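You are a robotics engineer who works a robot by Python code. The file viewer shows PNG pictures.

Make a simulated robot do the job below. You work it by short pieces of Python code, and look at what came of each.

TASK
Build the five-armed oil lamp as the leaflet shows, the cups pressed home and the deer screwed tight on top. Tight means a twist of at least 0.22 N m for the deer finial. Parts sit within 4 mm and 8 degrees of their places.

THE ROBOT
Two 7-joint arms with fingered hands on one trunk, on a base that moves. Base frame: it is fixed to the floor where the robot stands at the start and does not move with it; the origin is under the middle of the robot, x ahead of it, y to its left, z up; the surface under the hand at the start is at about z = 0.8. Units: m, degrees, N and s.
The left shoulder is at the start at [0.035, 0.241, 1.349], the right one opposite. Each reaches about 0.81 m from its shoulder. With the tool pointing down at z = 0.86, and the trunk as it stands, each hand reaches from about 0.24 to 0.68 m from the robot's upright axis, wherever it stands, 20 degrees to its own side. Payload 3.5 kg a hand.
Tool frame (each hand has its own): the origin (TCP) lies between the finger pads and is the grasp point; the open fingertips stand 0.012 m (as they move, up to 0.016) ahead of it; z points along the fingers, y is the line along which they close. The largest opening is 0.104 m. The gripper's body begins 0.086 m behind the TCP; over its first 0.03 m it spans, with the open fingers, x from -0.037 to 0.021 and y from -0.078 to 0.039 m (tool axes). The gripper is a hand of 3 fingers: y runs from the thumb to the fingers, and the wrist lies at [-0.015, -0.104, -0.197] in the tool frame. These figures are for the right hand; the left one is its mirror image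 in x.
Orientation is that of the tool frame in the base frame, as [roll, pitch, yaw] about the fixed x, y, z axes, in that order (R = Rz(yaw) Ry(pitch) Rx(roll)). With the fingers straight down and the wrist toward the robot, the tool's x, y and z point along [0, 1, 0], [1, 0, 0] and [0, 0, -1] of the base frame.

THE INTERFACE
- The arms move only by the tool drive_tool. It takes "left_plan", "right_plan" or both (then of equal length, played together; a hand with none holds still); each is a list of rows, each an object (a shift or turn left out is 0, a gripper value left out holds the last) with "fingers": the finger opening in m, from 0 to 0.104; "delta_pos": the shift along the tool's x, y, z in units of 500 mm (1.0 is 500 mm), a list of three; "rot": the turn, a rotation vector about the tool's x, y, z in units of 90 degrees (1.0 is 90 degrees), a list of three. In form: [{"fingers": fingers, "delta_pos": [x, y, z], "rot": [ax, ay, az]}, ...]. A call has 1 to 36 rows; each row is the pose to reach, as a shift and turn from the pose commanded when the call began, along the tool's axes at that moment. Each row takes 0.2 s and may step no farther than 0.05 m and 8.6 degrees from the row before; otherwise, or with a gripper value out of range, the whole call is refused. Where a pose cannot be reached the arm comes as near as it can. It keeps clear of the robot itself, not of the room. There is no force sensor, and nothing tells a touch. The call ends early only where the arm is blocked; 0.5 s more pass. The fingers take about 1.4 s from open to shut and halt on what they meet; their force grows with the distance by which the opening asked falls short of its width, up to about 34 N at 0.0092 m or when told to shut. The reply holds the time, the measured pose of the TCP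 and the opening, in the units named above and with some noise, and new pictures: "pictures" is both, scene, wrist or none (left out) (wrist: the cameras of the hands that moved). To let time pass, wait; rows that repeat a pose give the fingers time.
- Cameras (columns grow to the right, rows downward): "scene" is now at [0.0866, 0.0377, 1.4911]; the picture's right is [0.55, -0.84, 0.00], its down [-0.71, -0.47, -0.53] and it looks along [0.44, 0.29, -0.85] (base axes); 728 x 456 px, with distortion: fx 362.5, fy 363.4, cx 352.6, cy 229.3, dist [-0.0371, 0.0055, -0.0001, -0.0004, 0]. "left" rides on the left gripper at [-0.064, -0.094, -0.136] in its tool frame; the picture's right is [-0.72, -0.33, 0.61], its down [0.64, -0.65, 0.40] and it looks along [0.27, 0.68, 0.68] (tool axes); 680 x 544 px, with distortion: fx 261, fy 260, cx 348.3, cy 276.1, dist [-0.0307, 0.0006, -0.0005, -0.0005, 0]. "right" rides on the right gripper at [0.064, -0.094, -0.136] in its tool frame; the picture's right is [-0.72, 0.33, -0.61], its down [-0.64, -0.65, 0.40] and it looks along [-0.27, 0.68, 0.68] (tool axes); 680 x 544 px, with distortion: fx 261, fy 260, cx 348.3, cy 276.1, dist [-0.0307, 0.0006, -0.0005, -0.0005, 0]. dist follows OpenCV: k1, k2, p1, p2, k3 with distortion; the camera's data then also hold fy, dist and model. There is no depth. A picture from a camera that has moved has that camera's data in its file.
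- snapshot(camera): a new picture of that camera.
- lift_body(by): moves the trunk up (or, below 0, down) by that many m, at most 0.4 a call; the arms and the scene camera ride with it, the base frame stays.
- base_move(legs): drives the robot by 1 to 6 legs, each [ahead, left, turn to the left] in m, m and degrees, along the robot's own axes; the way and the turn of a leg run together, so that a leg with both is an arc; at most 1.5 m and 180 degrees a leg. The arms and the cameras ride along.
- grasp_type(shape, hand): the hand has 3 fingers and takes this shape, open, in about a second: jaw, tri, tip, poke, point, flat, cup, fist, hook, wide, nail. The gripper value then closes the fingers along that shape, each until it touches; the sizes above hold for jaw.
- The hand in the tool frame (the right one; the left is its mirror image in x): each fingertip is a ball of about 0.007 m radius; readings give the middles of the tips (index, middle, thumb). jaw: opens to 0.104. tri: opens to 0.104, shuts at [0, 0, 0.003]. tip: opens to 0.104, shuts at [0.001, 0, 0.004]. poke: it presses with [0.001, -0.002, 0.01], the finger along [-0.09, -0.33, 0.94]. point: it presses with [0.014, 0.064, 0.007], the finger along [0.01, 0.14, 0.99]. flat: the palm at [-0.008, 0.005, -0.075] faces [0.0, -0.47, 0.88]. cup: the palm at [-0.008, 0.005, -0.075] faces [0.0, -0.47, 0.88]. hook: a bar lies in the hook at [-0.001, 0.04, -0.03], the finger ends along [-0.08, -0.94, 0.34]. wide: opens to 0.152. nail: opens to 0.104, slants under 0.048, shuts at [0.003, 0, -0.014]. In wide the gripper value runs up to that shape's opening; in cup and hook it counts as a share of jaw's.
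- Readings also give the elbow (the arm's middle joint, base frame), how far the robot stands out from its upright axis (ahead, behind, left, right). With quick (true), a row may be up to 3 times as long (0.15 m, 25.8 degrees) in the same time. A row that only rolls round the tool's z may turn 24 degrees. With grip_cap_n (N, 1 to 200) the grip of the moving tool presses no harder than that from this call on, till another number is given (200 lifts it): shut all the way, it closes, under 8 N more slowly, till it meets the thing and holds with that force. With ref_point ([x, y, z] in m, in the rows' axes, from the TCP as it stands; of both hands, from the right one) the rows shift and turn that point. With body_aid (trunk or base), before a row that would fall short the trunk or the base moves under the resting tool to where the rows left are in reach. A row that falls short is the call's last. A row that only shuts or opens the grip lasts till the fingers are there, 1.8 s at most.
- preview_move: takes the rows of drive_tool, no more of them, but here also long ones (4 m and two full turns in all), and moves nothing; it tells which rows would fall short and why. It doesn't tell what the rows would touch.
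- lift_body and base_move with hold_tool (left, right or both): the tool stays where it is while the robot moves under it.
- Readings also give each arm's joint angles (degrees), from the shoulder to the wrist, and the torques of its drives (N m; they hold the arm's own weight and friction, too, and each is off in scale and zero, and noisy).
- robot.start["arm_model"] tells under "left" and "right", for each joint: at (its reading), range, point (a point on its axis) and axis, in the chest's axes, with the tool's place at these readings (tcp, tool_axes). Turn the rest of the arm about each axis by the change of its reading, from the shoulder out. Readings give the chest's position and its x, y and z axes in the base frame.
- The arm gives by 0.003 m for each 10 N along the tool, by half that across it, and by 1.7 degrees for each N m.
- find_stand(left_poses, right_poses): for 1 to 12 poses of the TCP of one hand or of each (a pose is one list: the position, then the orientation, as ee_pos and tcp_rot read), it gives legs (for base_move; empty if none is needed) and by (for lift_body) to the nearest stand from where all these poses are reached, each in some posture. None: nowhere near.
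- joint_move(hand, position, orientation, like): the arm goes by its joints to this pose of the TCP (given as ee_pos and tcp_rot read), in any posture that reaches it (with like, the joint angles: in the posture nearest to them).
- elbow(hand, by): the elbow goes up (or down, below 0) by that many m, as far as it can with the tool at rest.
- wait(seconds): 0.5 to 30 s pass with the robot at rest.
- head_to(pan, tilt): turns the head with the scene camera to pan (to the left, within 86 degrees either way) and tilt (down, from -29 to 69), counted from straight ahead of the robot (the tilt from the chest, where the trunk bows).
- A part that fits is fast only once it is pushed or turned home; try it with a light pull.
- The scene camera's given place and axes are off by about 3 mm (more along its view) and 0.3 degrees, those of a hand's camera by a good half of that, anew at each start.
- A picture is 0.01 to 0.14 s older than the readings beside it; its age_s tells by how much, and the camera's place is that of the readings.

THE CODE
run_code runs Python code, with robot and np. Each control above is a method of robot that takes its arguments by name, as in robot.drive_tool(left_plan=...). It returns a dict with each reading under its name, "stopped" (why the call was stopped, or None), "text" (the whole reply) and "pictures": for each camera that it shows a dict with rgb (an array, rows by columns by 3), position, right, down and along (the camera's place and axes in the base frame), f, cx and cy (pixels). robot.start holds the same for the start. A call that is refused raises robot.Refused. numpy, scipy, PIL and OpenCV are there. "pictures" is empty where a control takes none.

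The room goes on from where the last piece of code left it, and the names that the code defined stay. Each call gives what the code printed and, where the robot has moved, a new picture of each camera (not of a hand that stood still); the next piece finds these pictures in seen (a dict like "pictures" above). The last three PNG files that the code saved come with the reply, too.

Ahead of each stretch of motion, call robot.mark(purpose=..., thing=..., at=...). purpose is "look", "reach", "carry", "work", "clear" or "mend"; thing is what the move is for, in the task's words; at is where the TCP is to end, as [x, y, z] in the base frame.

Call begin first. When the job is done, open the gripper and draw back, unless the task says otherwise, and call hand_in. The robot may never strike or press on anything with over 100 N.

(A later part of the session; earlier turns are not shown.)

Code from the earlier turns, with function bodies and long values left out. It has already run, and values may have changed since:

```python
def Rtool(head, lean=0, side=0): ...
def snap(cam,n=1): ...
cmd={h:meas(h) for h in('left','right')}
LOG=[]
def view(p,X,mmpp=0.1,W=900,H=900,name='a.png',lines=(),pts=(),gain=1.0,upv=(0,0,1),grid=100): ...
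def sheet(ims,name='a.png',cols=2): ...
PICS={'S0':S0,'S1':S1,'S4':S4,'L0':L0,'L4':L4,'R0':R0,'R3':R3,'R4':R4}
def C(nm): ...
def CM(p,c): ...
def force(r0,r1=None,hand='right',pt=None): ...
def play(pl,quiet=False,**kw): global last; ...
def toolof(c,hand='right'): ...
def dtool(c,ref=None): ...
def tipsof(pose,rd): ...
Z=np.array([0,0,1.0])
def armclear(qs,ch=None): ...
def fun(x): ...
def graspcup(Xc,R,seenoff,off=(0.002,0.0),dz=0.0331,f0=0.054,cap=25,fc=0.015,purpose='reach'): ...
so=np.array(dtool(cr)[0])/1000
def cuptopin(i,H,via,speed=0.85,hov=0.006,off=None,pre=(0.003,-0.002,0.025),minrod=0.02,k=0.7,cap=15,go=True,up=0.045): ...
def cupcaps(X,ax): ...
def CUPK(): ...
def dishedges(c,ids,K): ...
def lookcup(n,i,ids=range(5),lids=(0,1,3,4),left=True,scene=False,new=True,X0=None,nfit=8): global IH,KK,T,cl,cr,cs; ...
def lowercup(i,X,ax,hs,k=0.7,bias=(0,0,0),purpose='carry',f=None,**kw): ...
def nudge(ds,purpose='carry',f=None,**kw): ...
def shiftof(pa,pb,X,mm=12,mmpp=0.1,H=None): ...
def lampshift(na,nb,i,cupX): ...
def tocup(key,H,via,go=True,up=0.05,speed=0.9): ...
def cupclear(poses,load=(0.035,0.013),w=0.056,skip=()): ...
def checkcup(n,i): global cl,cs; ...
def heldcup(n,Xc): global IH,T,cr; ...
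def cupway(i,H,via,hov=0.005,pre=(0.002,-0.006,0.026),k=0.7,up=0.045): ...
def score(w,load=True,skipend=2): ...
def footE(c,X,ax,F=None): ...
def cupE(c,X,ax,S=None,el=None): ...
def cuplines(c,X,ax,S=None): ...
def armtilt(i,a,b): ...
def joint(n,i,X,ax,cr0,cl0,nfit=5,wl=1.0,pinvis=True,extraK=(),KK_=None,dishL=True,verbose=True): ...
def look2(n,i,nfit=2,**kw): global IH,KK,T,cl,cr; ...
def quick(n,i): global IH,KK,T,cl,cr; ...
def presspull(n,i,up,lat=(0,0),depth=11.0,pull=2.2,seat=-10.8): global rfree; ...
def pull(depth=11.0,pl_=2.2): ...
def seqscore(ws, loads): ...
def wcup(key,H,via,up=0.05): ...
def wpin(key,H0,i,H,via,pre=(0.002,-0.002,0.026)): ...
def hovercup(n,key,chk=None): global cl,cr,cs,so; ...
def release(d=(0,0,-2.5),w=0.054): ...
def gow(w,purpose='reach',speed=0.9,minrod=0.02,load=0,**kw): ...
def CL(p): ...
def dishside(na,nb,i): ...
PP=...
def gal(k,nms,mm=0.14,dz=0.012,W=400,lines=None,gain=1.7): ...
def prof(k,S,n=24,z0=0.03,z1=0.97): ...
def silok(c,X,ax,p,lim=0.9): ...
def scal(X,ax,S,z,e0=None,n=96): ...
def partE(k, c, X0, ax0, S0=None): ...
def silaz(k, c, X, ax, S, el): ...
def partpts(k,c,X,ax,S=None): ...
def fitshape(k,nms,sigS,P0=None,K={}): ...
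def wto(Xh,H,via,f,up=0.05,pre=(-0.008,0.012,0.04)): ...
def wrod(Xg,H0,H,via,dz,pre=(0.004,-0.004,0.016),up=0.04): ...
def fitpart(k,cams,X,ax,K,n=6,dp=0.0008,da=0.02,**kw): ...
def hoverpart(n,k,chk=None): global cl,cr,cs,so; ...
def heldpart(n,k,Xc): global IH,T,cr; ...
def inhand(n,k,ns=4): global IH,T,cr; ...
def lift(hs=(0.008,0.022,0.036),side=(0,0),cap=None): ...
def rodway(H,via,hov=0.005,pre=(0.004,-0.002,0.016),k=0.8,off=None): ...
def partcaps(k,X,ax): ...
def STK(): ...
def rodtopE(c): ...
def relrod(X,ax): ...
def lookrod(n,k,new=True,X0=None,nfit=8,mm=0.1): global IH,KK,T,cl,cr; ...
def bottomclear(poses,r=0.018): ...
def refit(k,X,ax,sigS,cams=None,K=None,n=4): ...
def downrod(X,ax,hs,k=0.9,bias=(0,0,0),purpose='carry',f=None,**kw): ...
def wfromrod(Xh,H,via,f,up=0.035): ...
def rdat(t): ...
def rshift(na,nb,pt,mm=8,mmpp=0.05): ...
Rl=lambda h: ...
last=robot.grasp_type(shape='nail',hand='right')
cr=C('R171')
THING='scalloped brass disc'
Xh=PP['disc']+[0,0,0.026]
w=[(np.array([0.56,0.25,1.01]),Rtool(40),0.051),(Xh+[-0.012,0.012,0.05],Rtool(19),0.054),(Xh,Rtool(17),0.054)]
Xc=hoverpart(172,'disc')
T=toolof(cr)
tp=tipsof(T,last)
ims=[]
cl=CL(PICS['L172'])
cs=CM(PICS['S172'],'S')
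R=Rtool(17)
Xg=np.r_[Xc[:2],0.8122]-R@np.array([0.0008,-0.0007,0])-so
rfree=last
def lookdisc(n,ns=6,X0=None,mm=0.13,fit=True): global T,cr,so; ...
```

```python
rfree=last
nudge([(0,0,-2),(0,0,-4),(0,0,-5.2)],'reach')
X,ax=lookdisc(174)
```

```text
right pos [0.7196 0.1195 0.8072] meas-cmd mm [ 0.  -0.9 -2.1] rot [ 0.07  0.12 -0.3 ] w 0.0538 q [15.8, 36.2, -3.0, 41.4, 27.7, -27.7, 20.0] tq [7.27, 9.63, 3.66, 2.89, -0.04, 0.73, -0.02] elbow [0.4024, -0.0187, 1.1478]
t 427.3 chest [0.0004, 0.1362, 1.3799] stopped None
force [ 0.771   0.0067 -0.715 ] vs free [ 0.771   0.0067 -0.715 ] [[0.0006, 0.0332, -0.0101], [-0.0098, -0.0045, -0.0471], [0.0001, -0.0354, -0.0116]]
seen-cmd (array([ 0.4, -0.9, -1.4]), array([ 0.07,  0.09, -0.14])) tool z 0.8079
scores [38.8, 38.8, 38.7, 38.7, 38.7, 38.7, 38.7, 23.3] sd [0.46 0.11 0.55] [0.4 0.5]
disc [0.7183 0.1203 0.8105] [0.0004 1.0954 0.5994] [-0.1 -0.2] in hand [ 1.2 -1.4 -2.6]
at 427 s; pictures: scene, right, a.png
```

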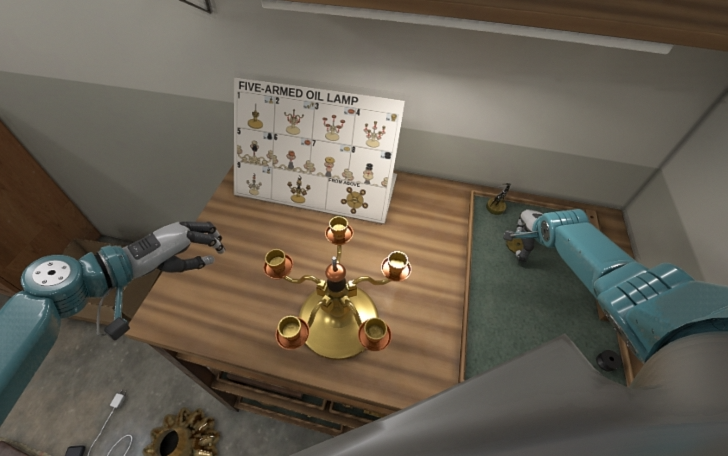

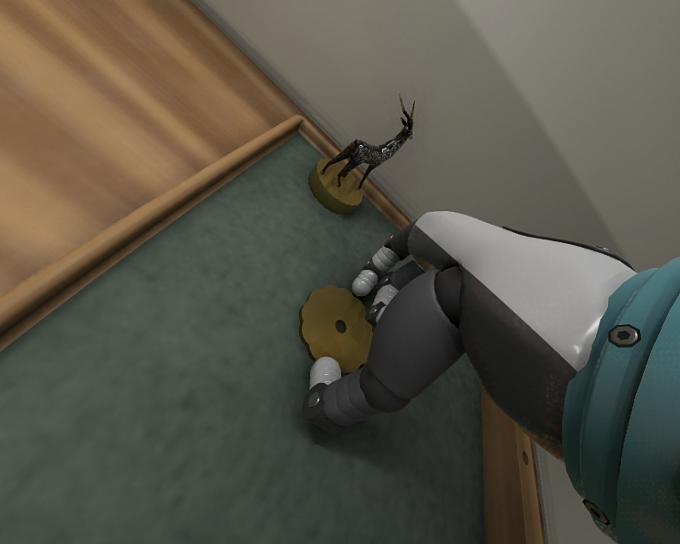

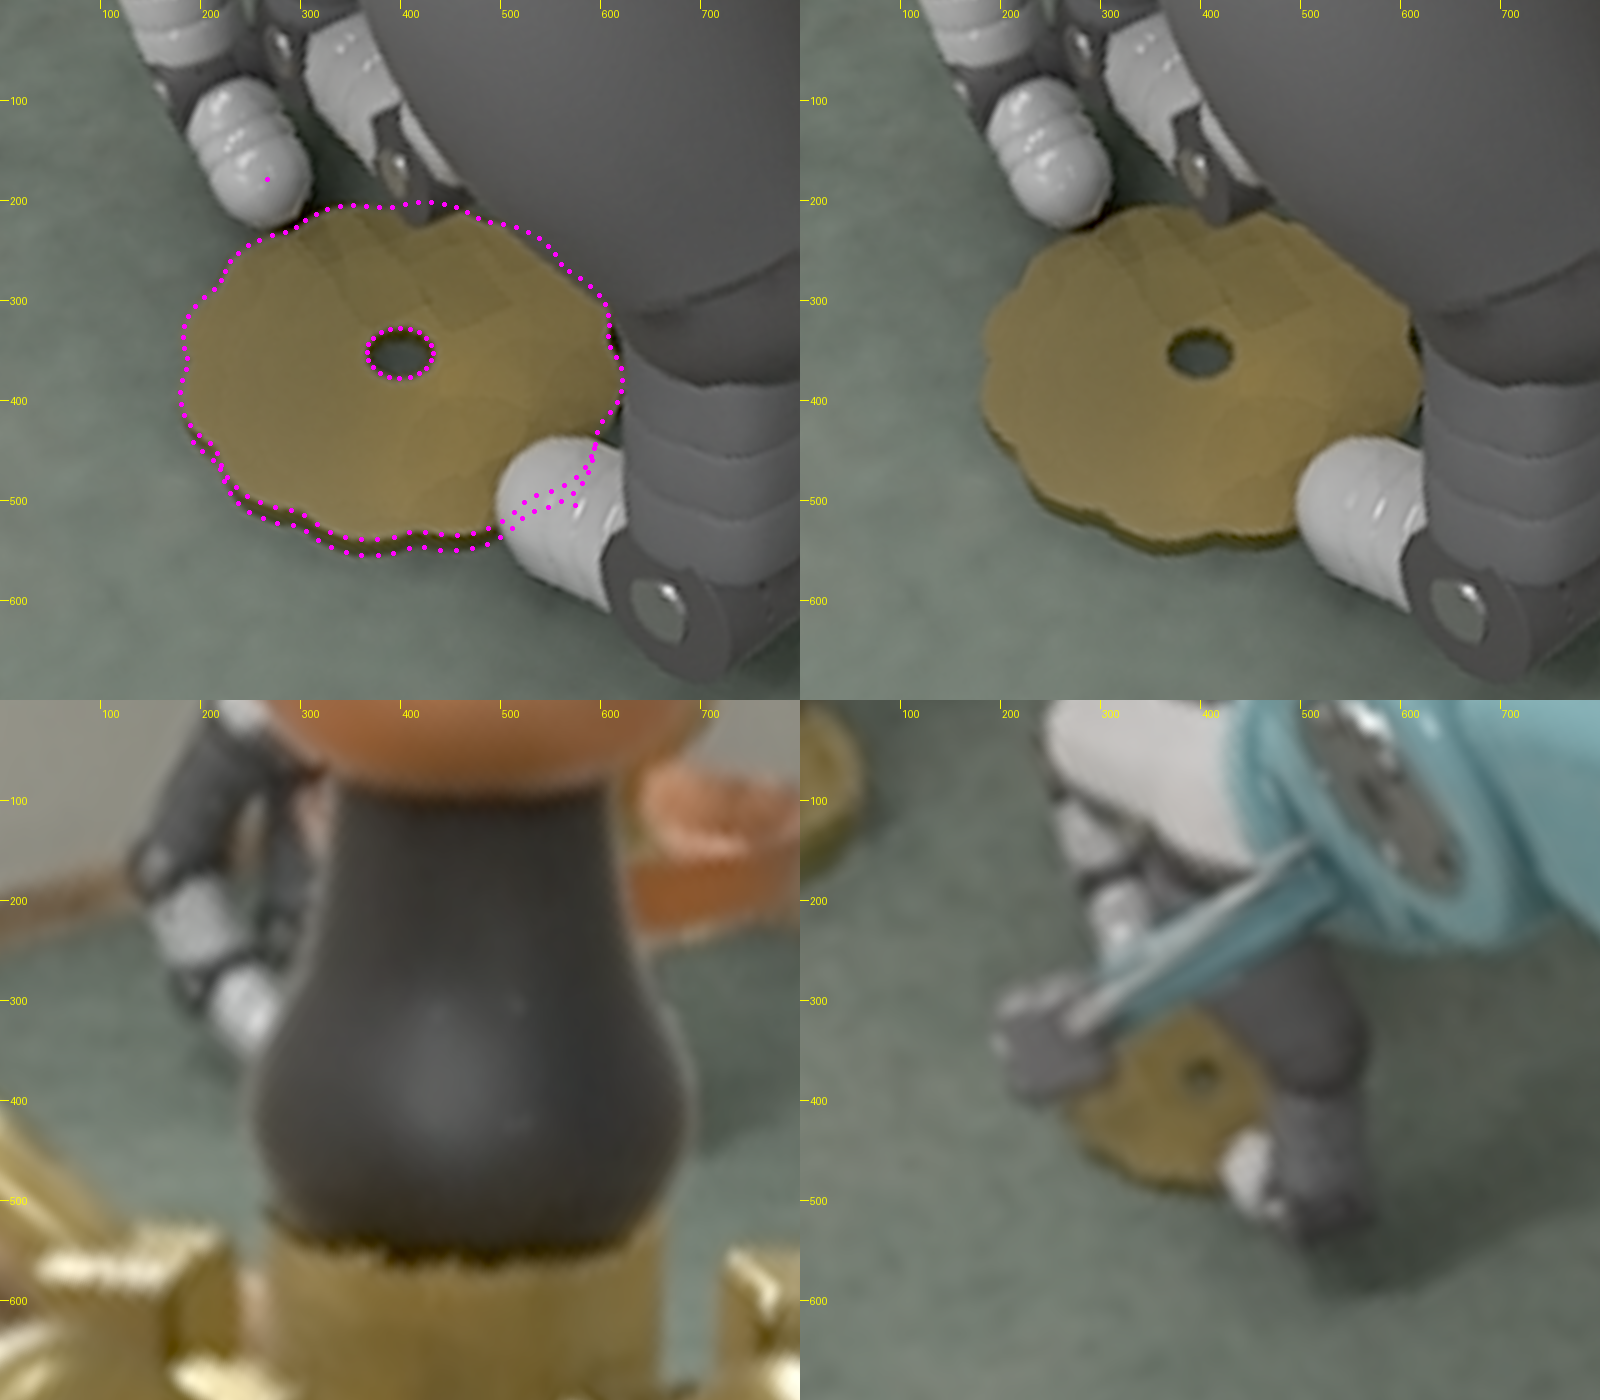

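```python
rfree2=last
nudge([(0,0,-1.0),(0,0,-1.8)],'reach')
X,ax=lookdisc(175)
```

```text
right pos [0.7199 0.1205 0.806 ] meas-cmd mm [ 0.3  0.1 -1.5] rot [ 0.07  0.12 -0.3 ] w 0.0538 q [16.2, 36.0, -3.1, 40.8, 27.6, -27.3, 19.8] tq [7.13, 8.9, 3.05, 2.57, 0.13, 0.78, -0.13] elbow [0.4019, -0.0129, 1.1494]
t 427.9 chest [0.0003, 0.1361, 1.38] stopped None
force [-1.3233 -1.2905  3.3931] vs free [-0.5359 -1.2819  2.657 ] [[0.0006, 0.0332, -0.0101], [-0.0098, -0.0045, -0.0471], [0.0001, -0.0354, -0.0116]]
seen-cmd (array([ 0.3, -0.9, -1.4]), array([ 0.1 ,  0.09, -0.21])) tool z 0.8061
scores [38.1, 38.1, 38.1, 38.1, 38.0, 38.0, 34.2, 19.3] sd [0.47 0.12 0.56] [0.4 0.5]
disc [0.7187 0.1192 0.8093] [ 0.4982  0.0503 -0.55  ] [-0.3 -0.1] in hand [ 0.1 -1.1 -3.2]
at 428 s; pictures: scene, a.png
```

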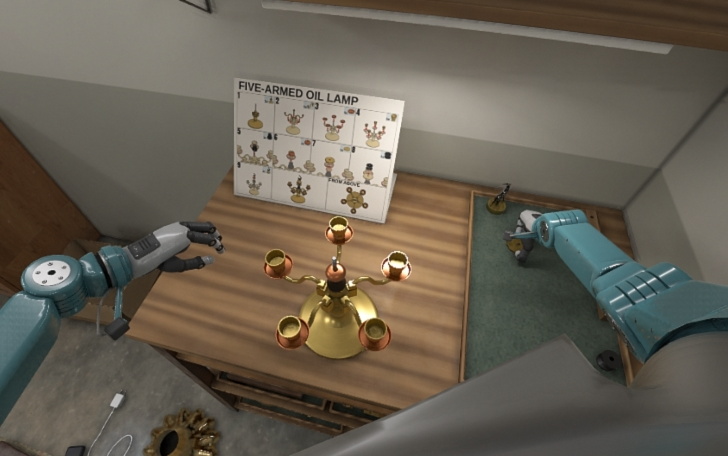

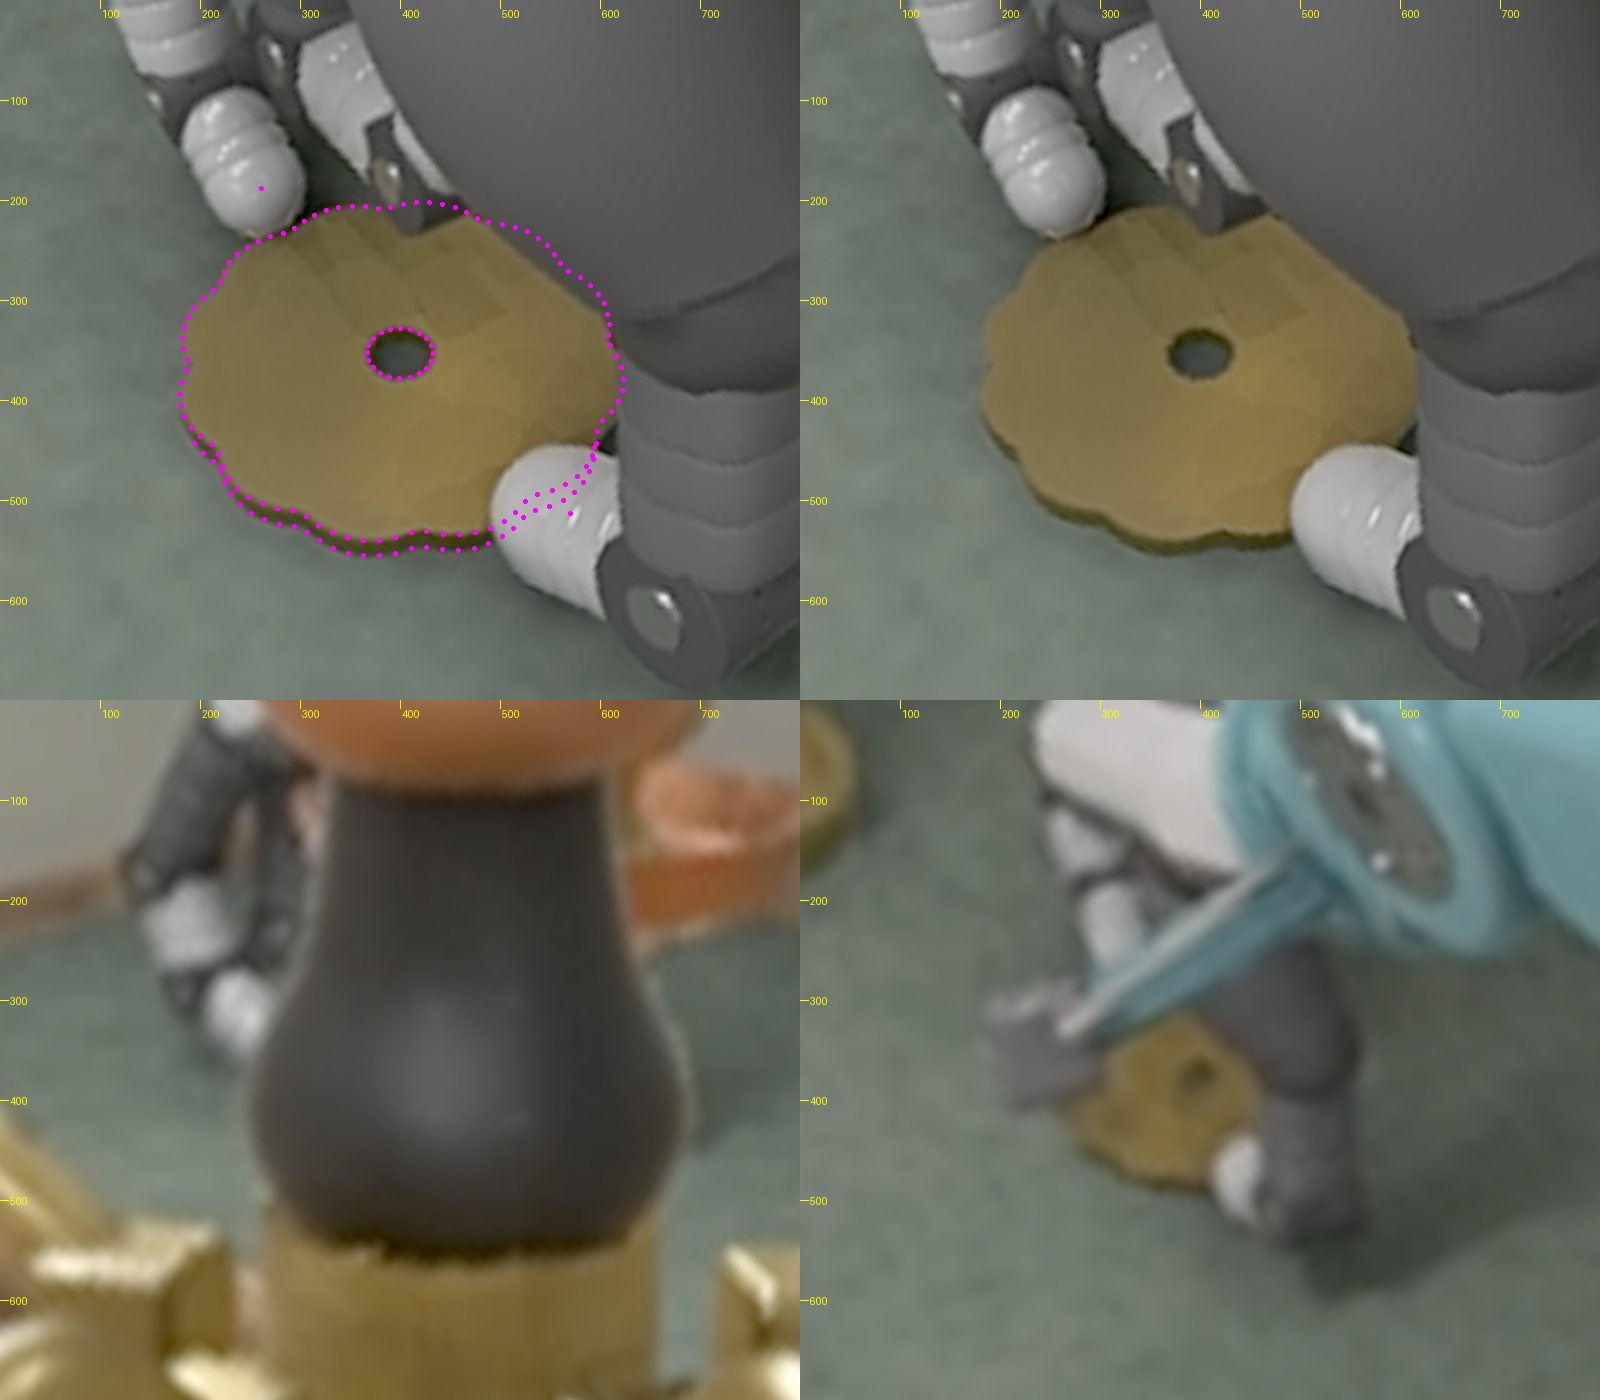

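```python
X0,R=cmd['right']; X1=X0+[0,0,-0.0013]
robot.mark(purpose='reach',thing=THING,at=X1.tolist()); r0=last
play({'right':[(X1,R,0.054),(X1,R,0.0)]},grip_cap_n=5); print(last['right_fingertips'],force(rfree2)[0])
X,ax=lookdisc(176)
```

```text
right pos [0.7201 0.121  0.8061] meas-cmd mm [ 0.5  0.6 -0.1] rot [ 0.22 -0.04 -0.2 ] w 0.0522 q [16.3, 35.9, -3.1, 40.5, 27.6, -27.0, 19.7] tq [5.26, 8.97, 2.9, 2.07, -0.02, 0.25, -0.1] elbow [0.4019, -0.0129, 1.1494]
t 428.7 chest [-0.0011, 0.1358, 1.3793] stopped None
[[-0.0001, 0.0325, -0.0107], [-0.0087, -0.0042, -0.0497], [0.0007, -0.0322, -0.0111]] [1.282  0.7464 2.0384]
seen-cmd (array([ 0.5, -0.4,  0. ]), array([ 0.2 , -0.04, -0.22])) tool z 0.8062
scores [38.1, 38.0, 38.0, 38.0, 38.0, 38.0, 26.5, 23.4] sd [0.47 0.11 0.56] [0.4 0.5]
disc [0.7197 0.1199 0.8096] [ 1.4095  0.6597 -0.3461] [-0.2  0. ] in hand [-0.  -0.4 -3.3]
at 429 s; pictures: scene, a.png
```

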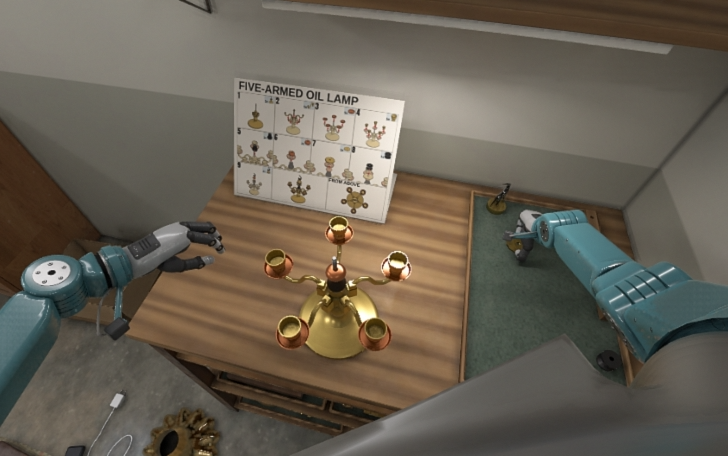

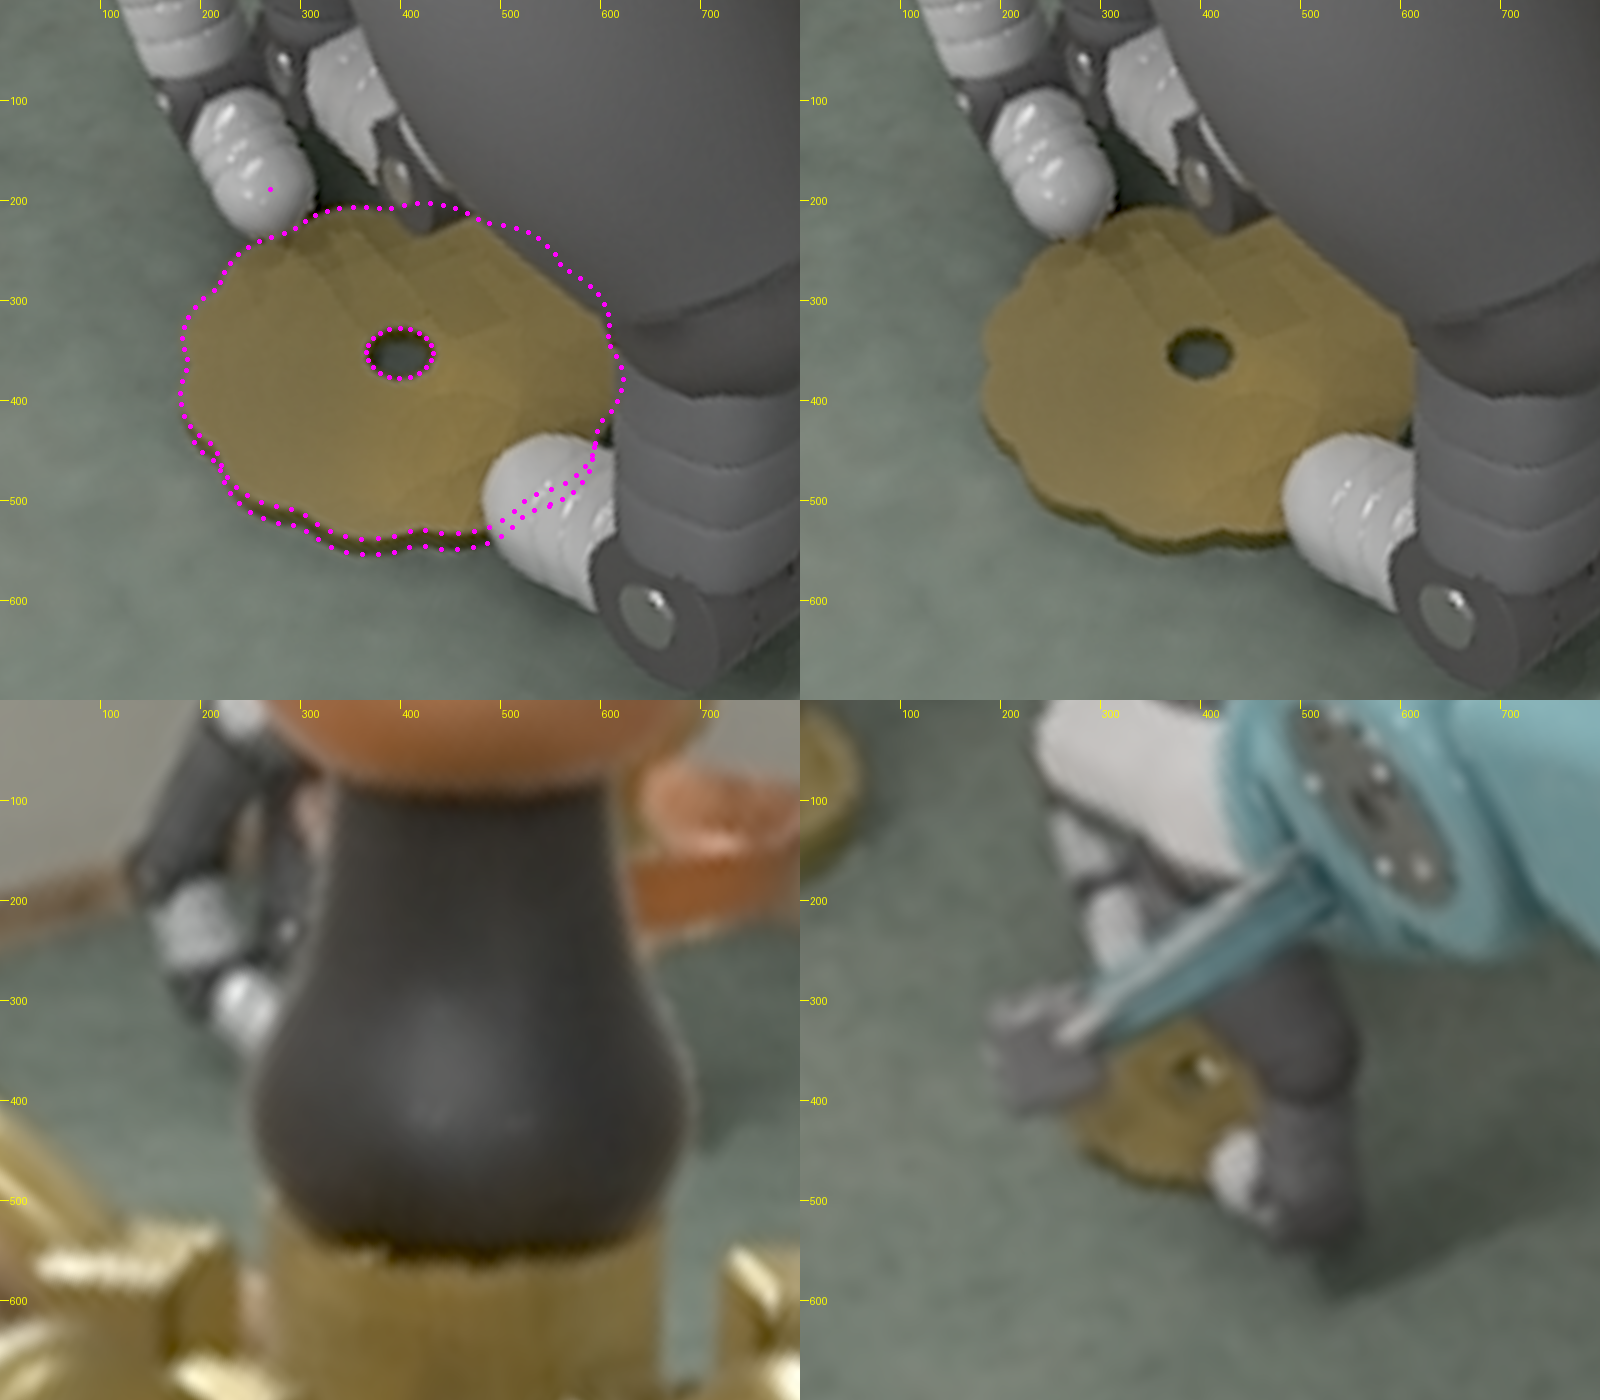

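```python
r=robot.snapshot(camera='right'); print(r['text']); print([k for k in r])
PICS['R177']=snap('right',12); cr=C('R177'); T=toolof(cr); tp=tipsof(T,last)
ims=[]
for c in (C('R175'),cr):
  for t in (tp[0],tp[2]):
    ims.append(view(c,t+[0,0,-0.003],0.05,700,600,None,gain=1.7,upv=(0,0,1))['im'])
sheet(ims,'a.png',2)
```

```text
taken
['stopped', 'text', 'taken', 'pictures']
at 429 s; pictures: a.png
```

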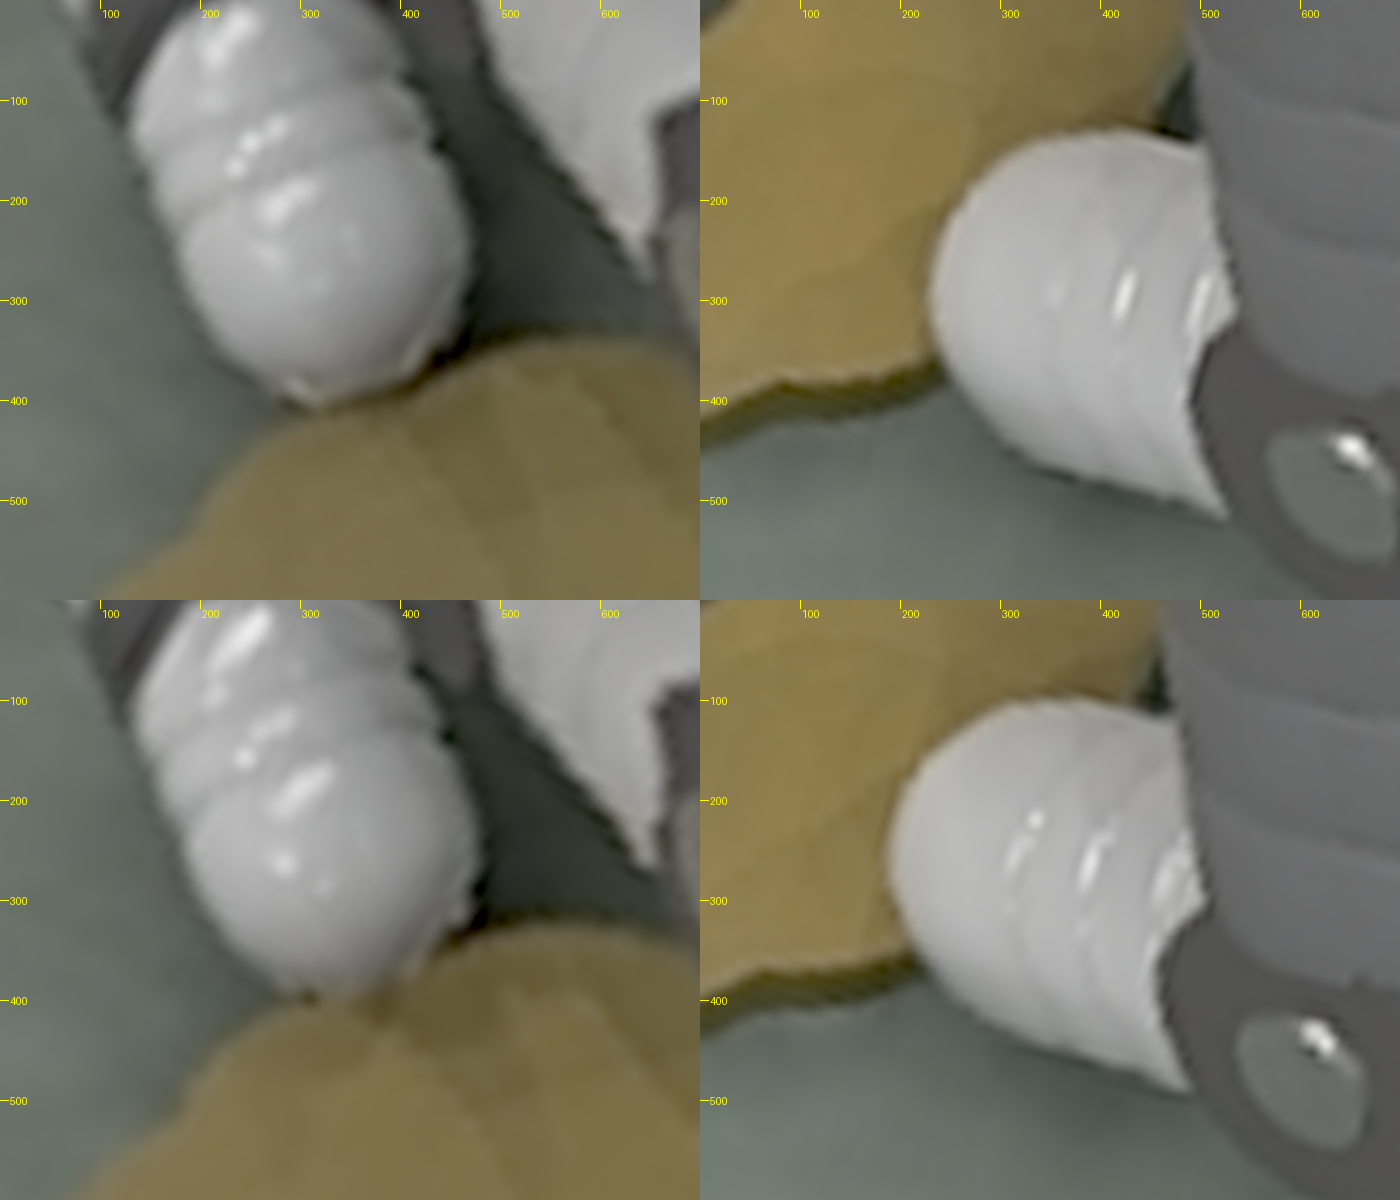

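```python
lift(hs=(0.004,0.010,0.016)); print(last['right_fingertips'])
X,ax=lookdisc(178,X0=Xc+[0.001,0.0006,0.0145])
```

```text
right pos [0.7184 0.1184 0.8208] meas-cmd mm [-1.2 -2.  -1.4] rot [ 0.07  0.12 -0.1 ] w 0.0418 q [13.0, 37.3, -1.6, 47.5, 26.3, -31.2, 22.5] tq [7.06, 10.67, 3.79, 2.65, 0.07, 0.8, -0.12] elbow [0.3963, -0.0305, 1.1513]
t 429.9 chest [0.0005, 0.1353, 1.3792] stopped None
[[0.001, 0.0268, -0.014], [-0.0093, -0.0029, -0.0567], [-0.0004, -0.0282, -0.014]]
seen-cmd (array([ 1.1, -1.6, -0.4]), array([ 0.2 ,  0.16, -0.11])) tool z 0.8218
scores [19.8, 19.7, 18.7, 18.5, 17.9, 16.7, 15.7, 14.7] sd [0.75 0.2  0.96] [0.8 0.9]
disc [0.7187 0.1189 0.8241] [-0.5135 -0.8903 -0.3314] [-5.9 -1.2] in hand [ 0.7 -1.8 -2.2]
at 431 s; pictures: scene, right, a.png
```

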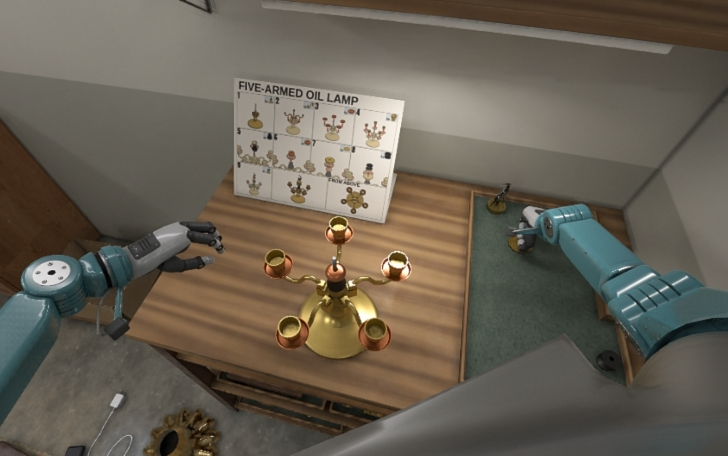

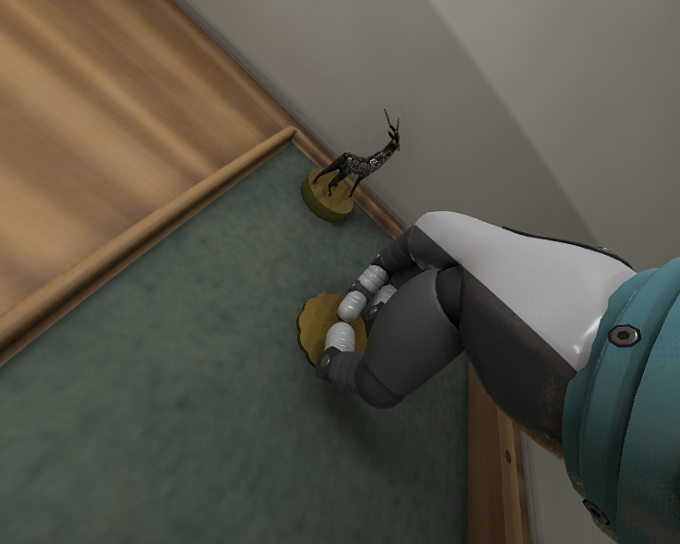

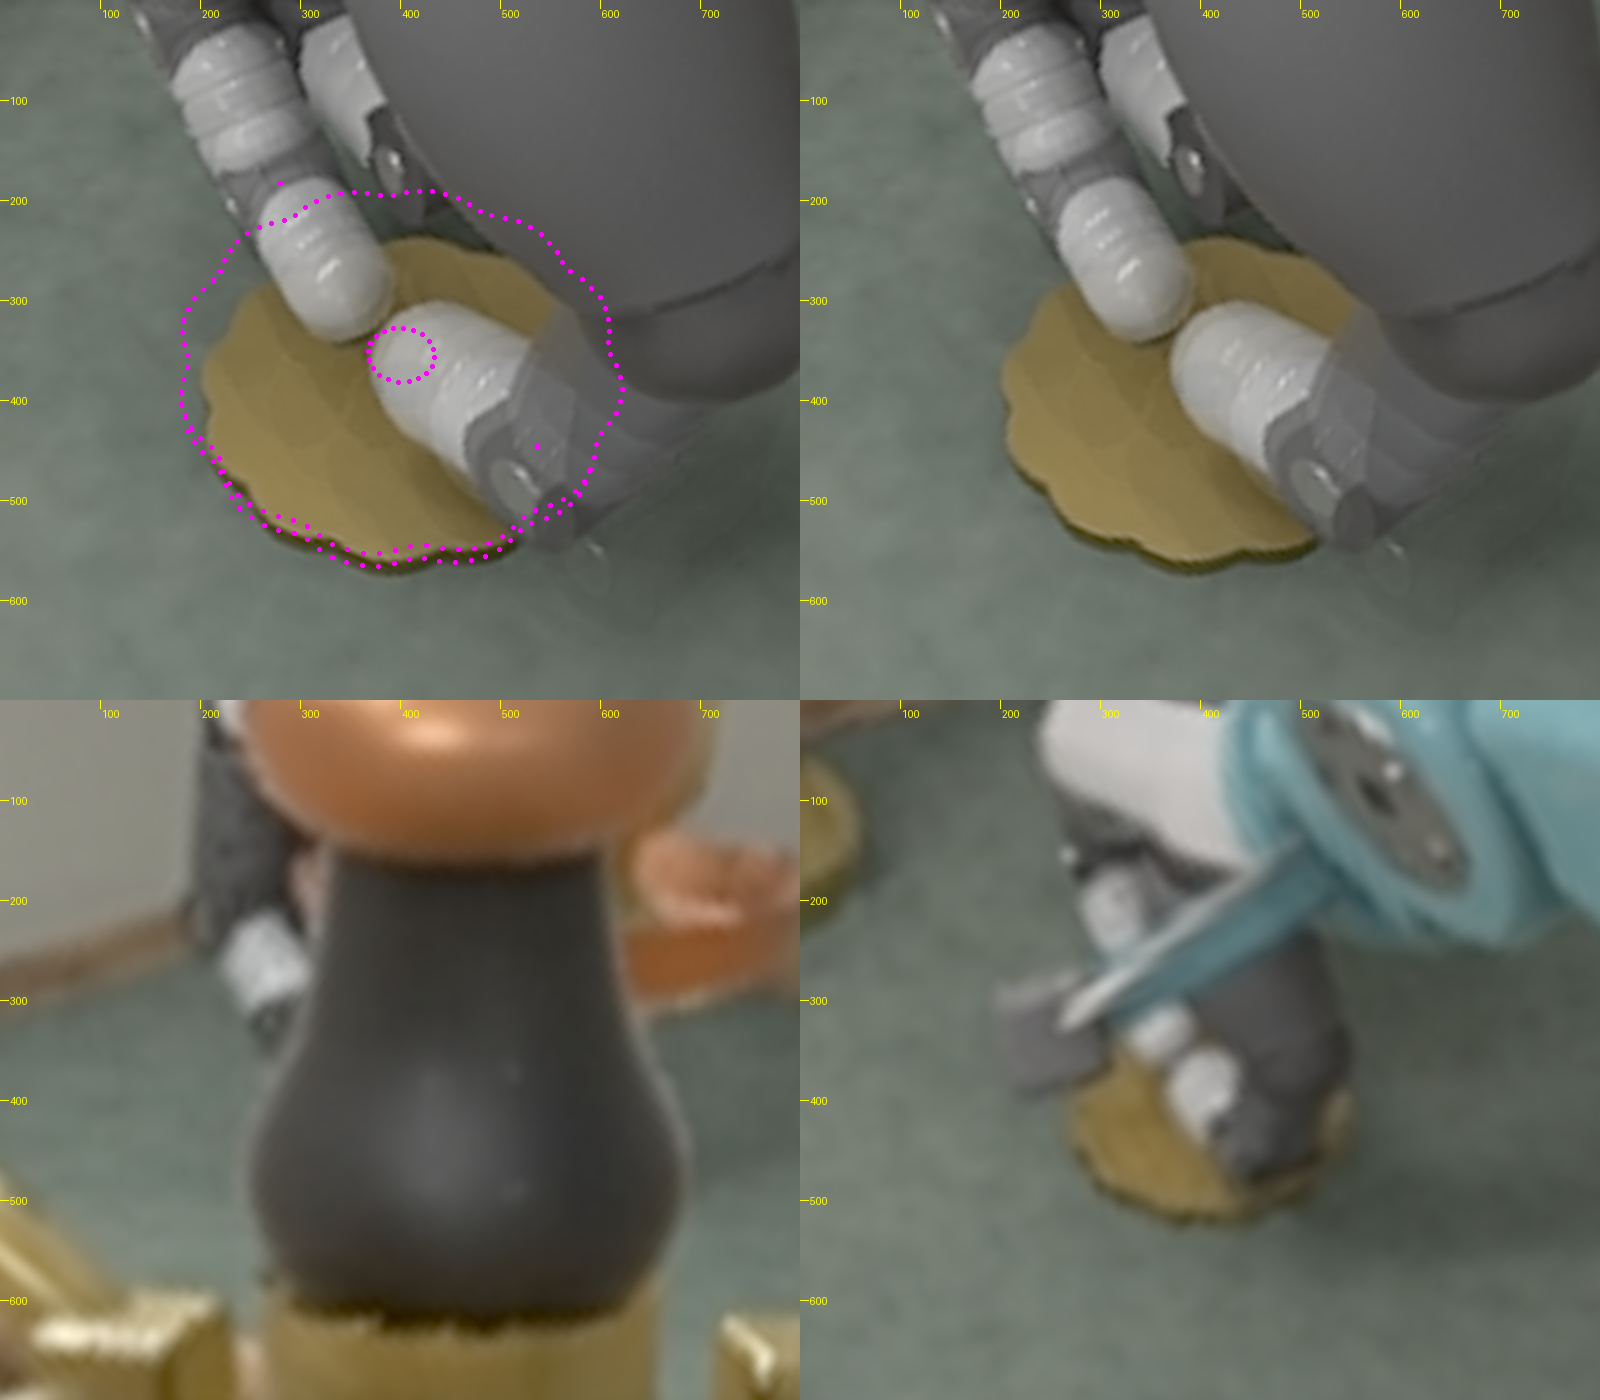

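```python
print([k for k in PICS if k[1:4] in('168','169','170','171')])
ims=[]
for n in (170,171):
    if 'R%d'%n in PICS:
        c=C('R%d'%n); Tn=toolof(c); print(n,Tn[0])
        ims.append(view(CL(PICS['L%d'%n]),Tn[0]+[0,0,0.015],0.13,900,600,None,gain=1.5)['im'])
        ims.append(view(c,Tn[0]+[0,0,0.01],0.13,900,600,None,gain=1.5)['im'])
sheet(ims,'a.png',2)
```

```text
['R168', 'L168', 'S168', 'R169', 'L169', 'R170', 'L170', 'R171', 'L171']
170 [0.3978 0.3325 1.057 ]
171 [0.4258 0.3124 1.0572]
at 431 s; pictures: a.png
```

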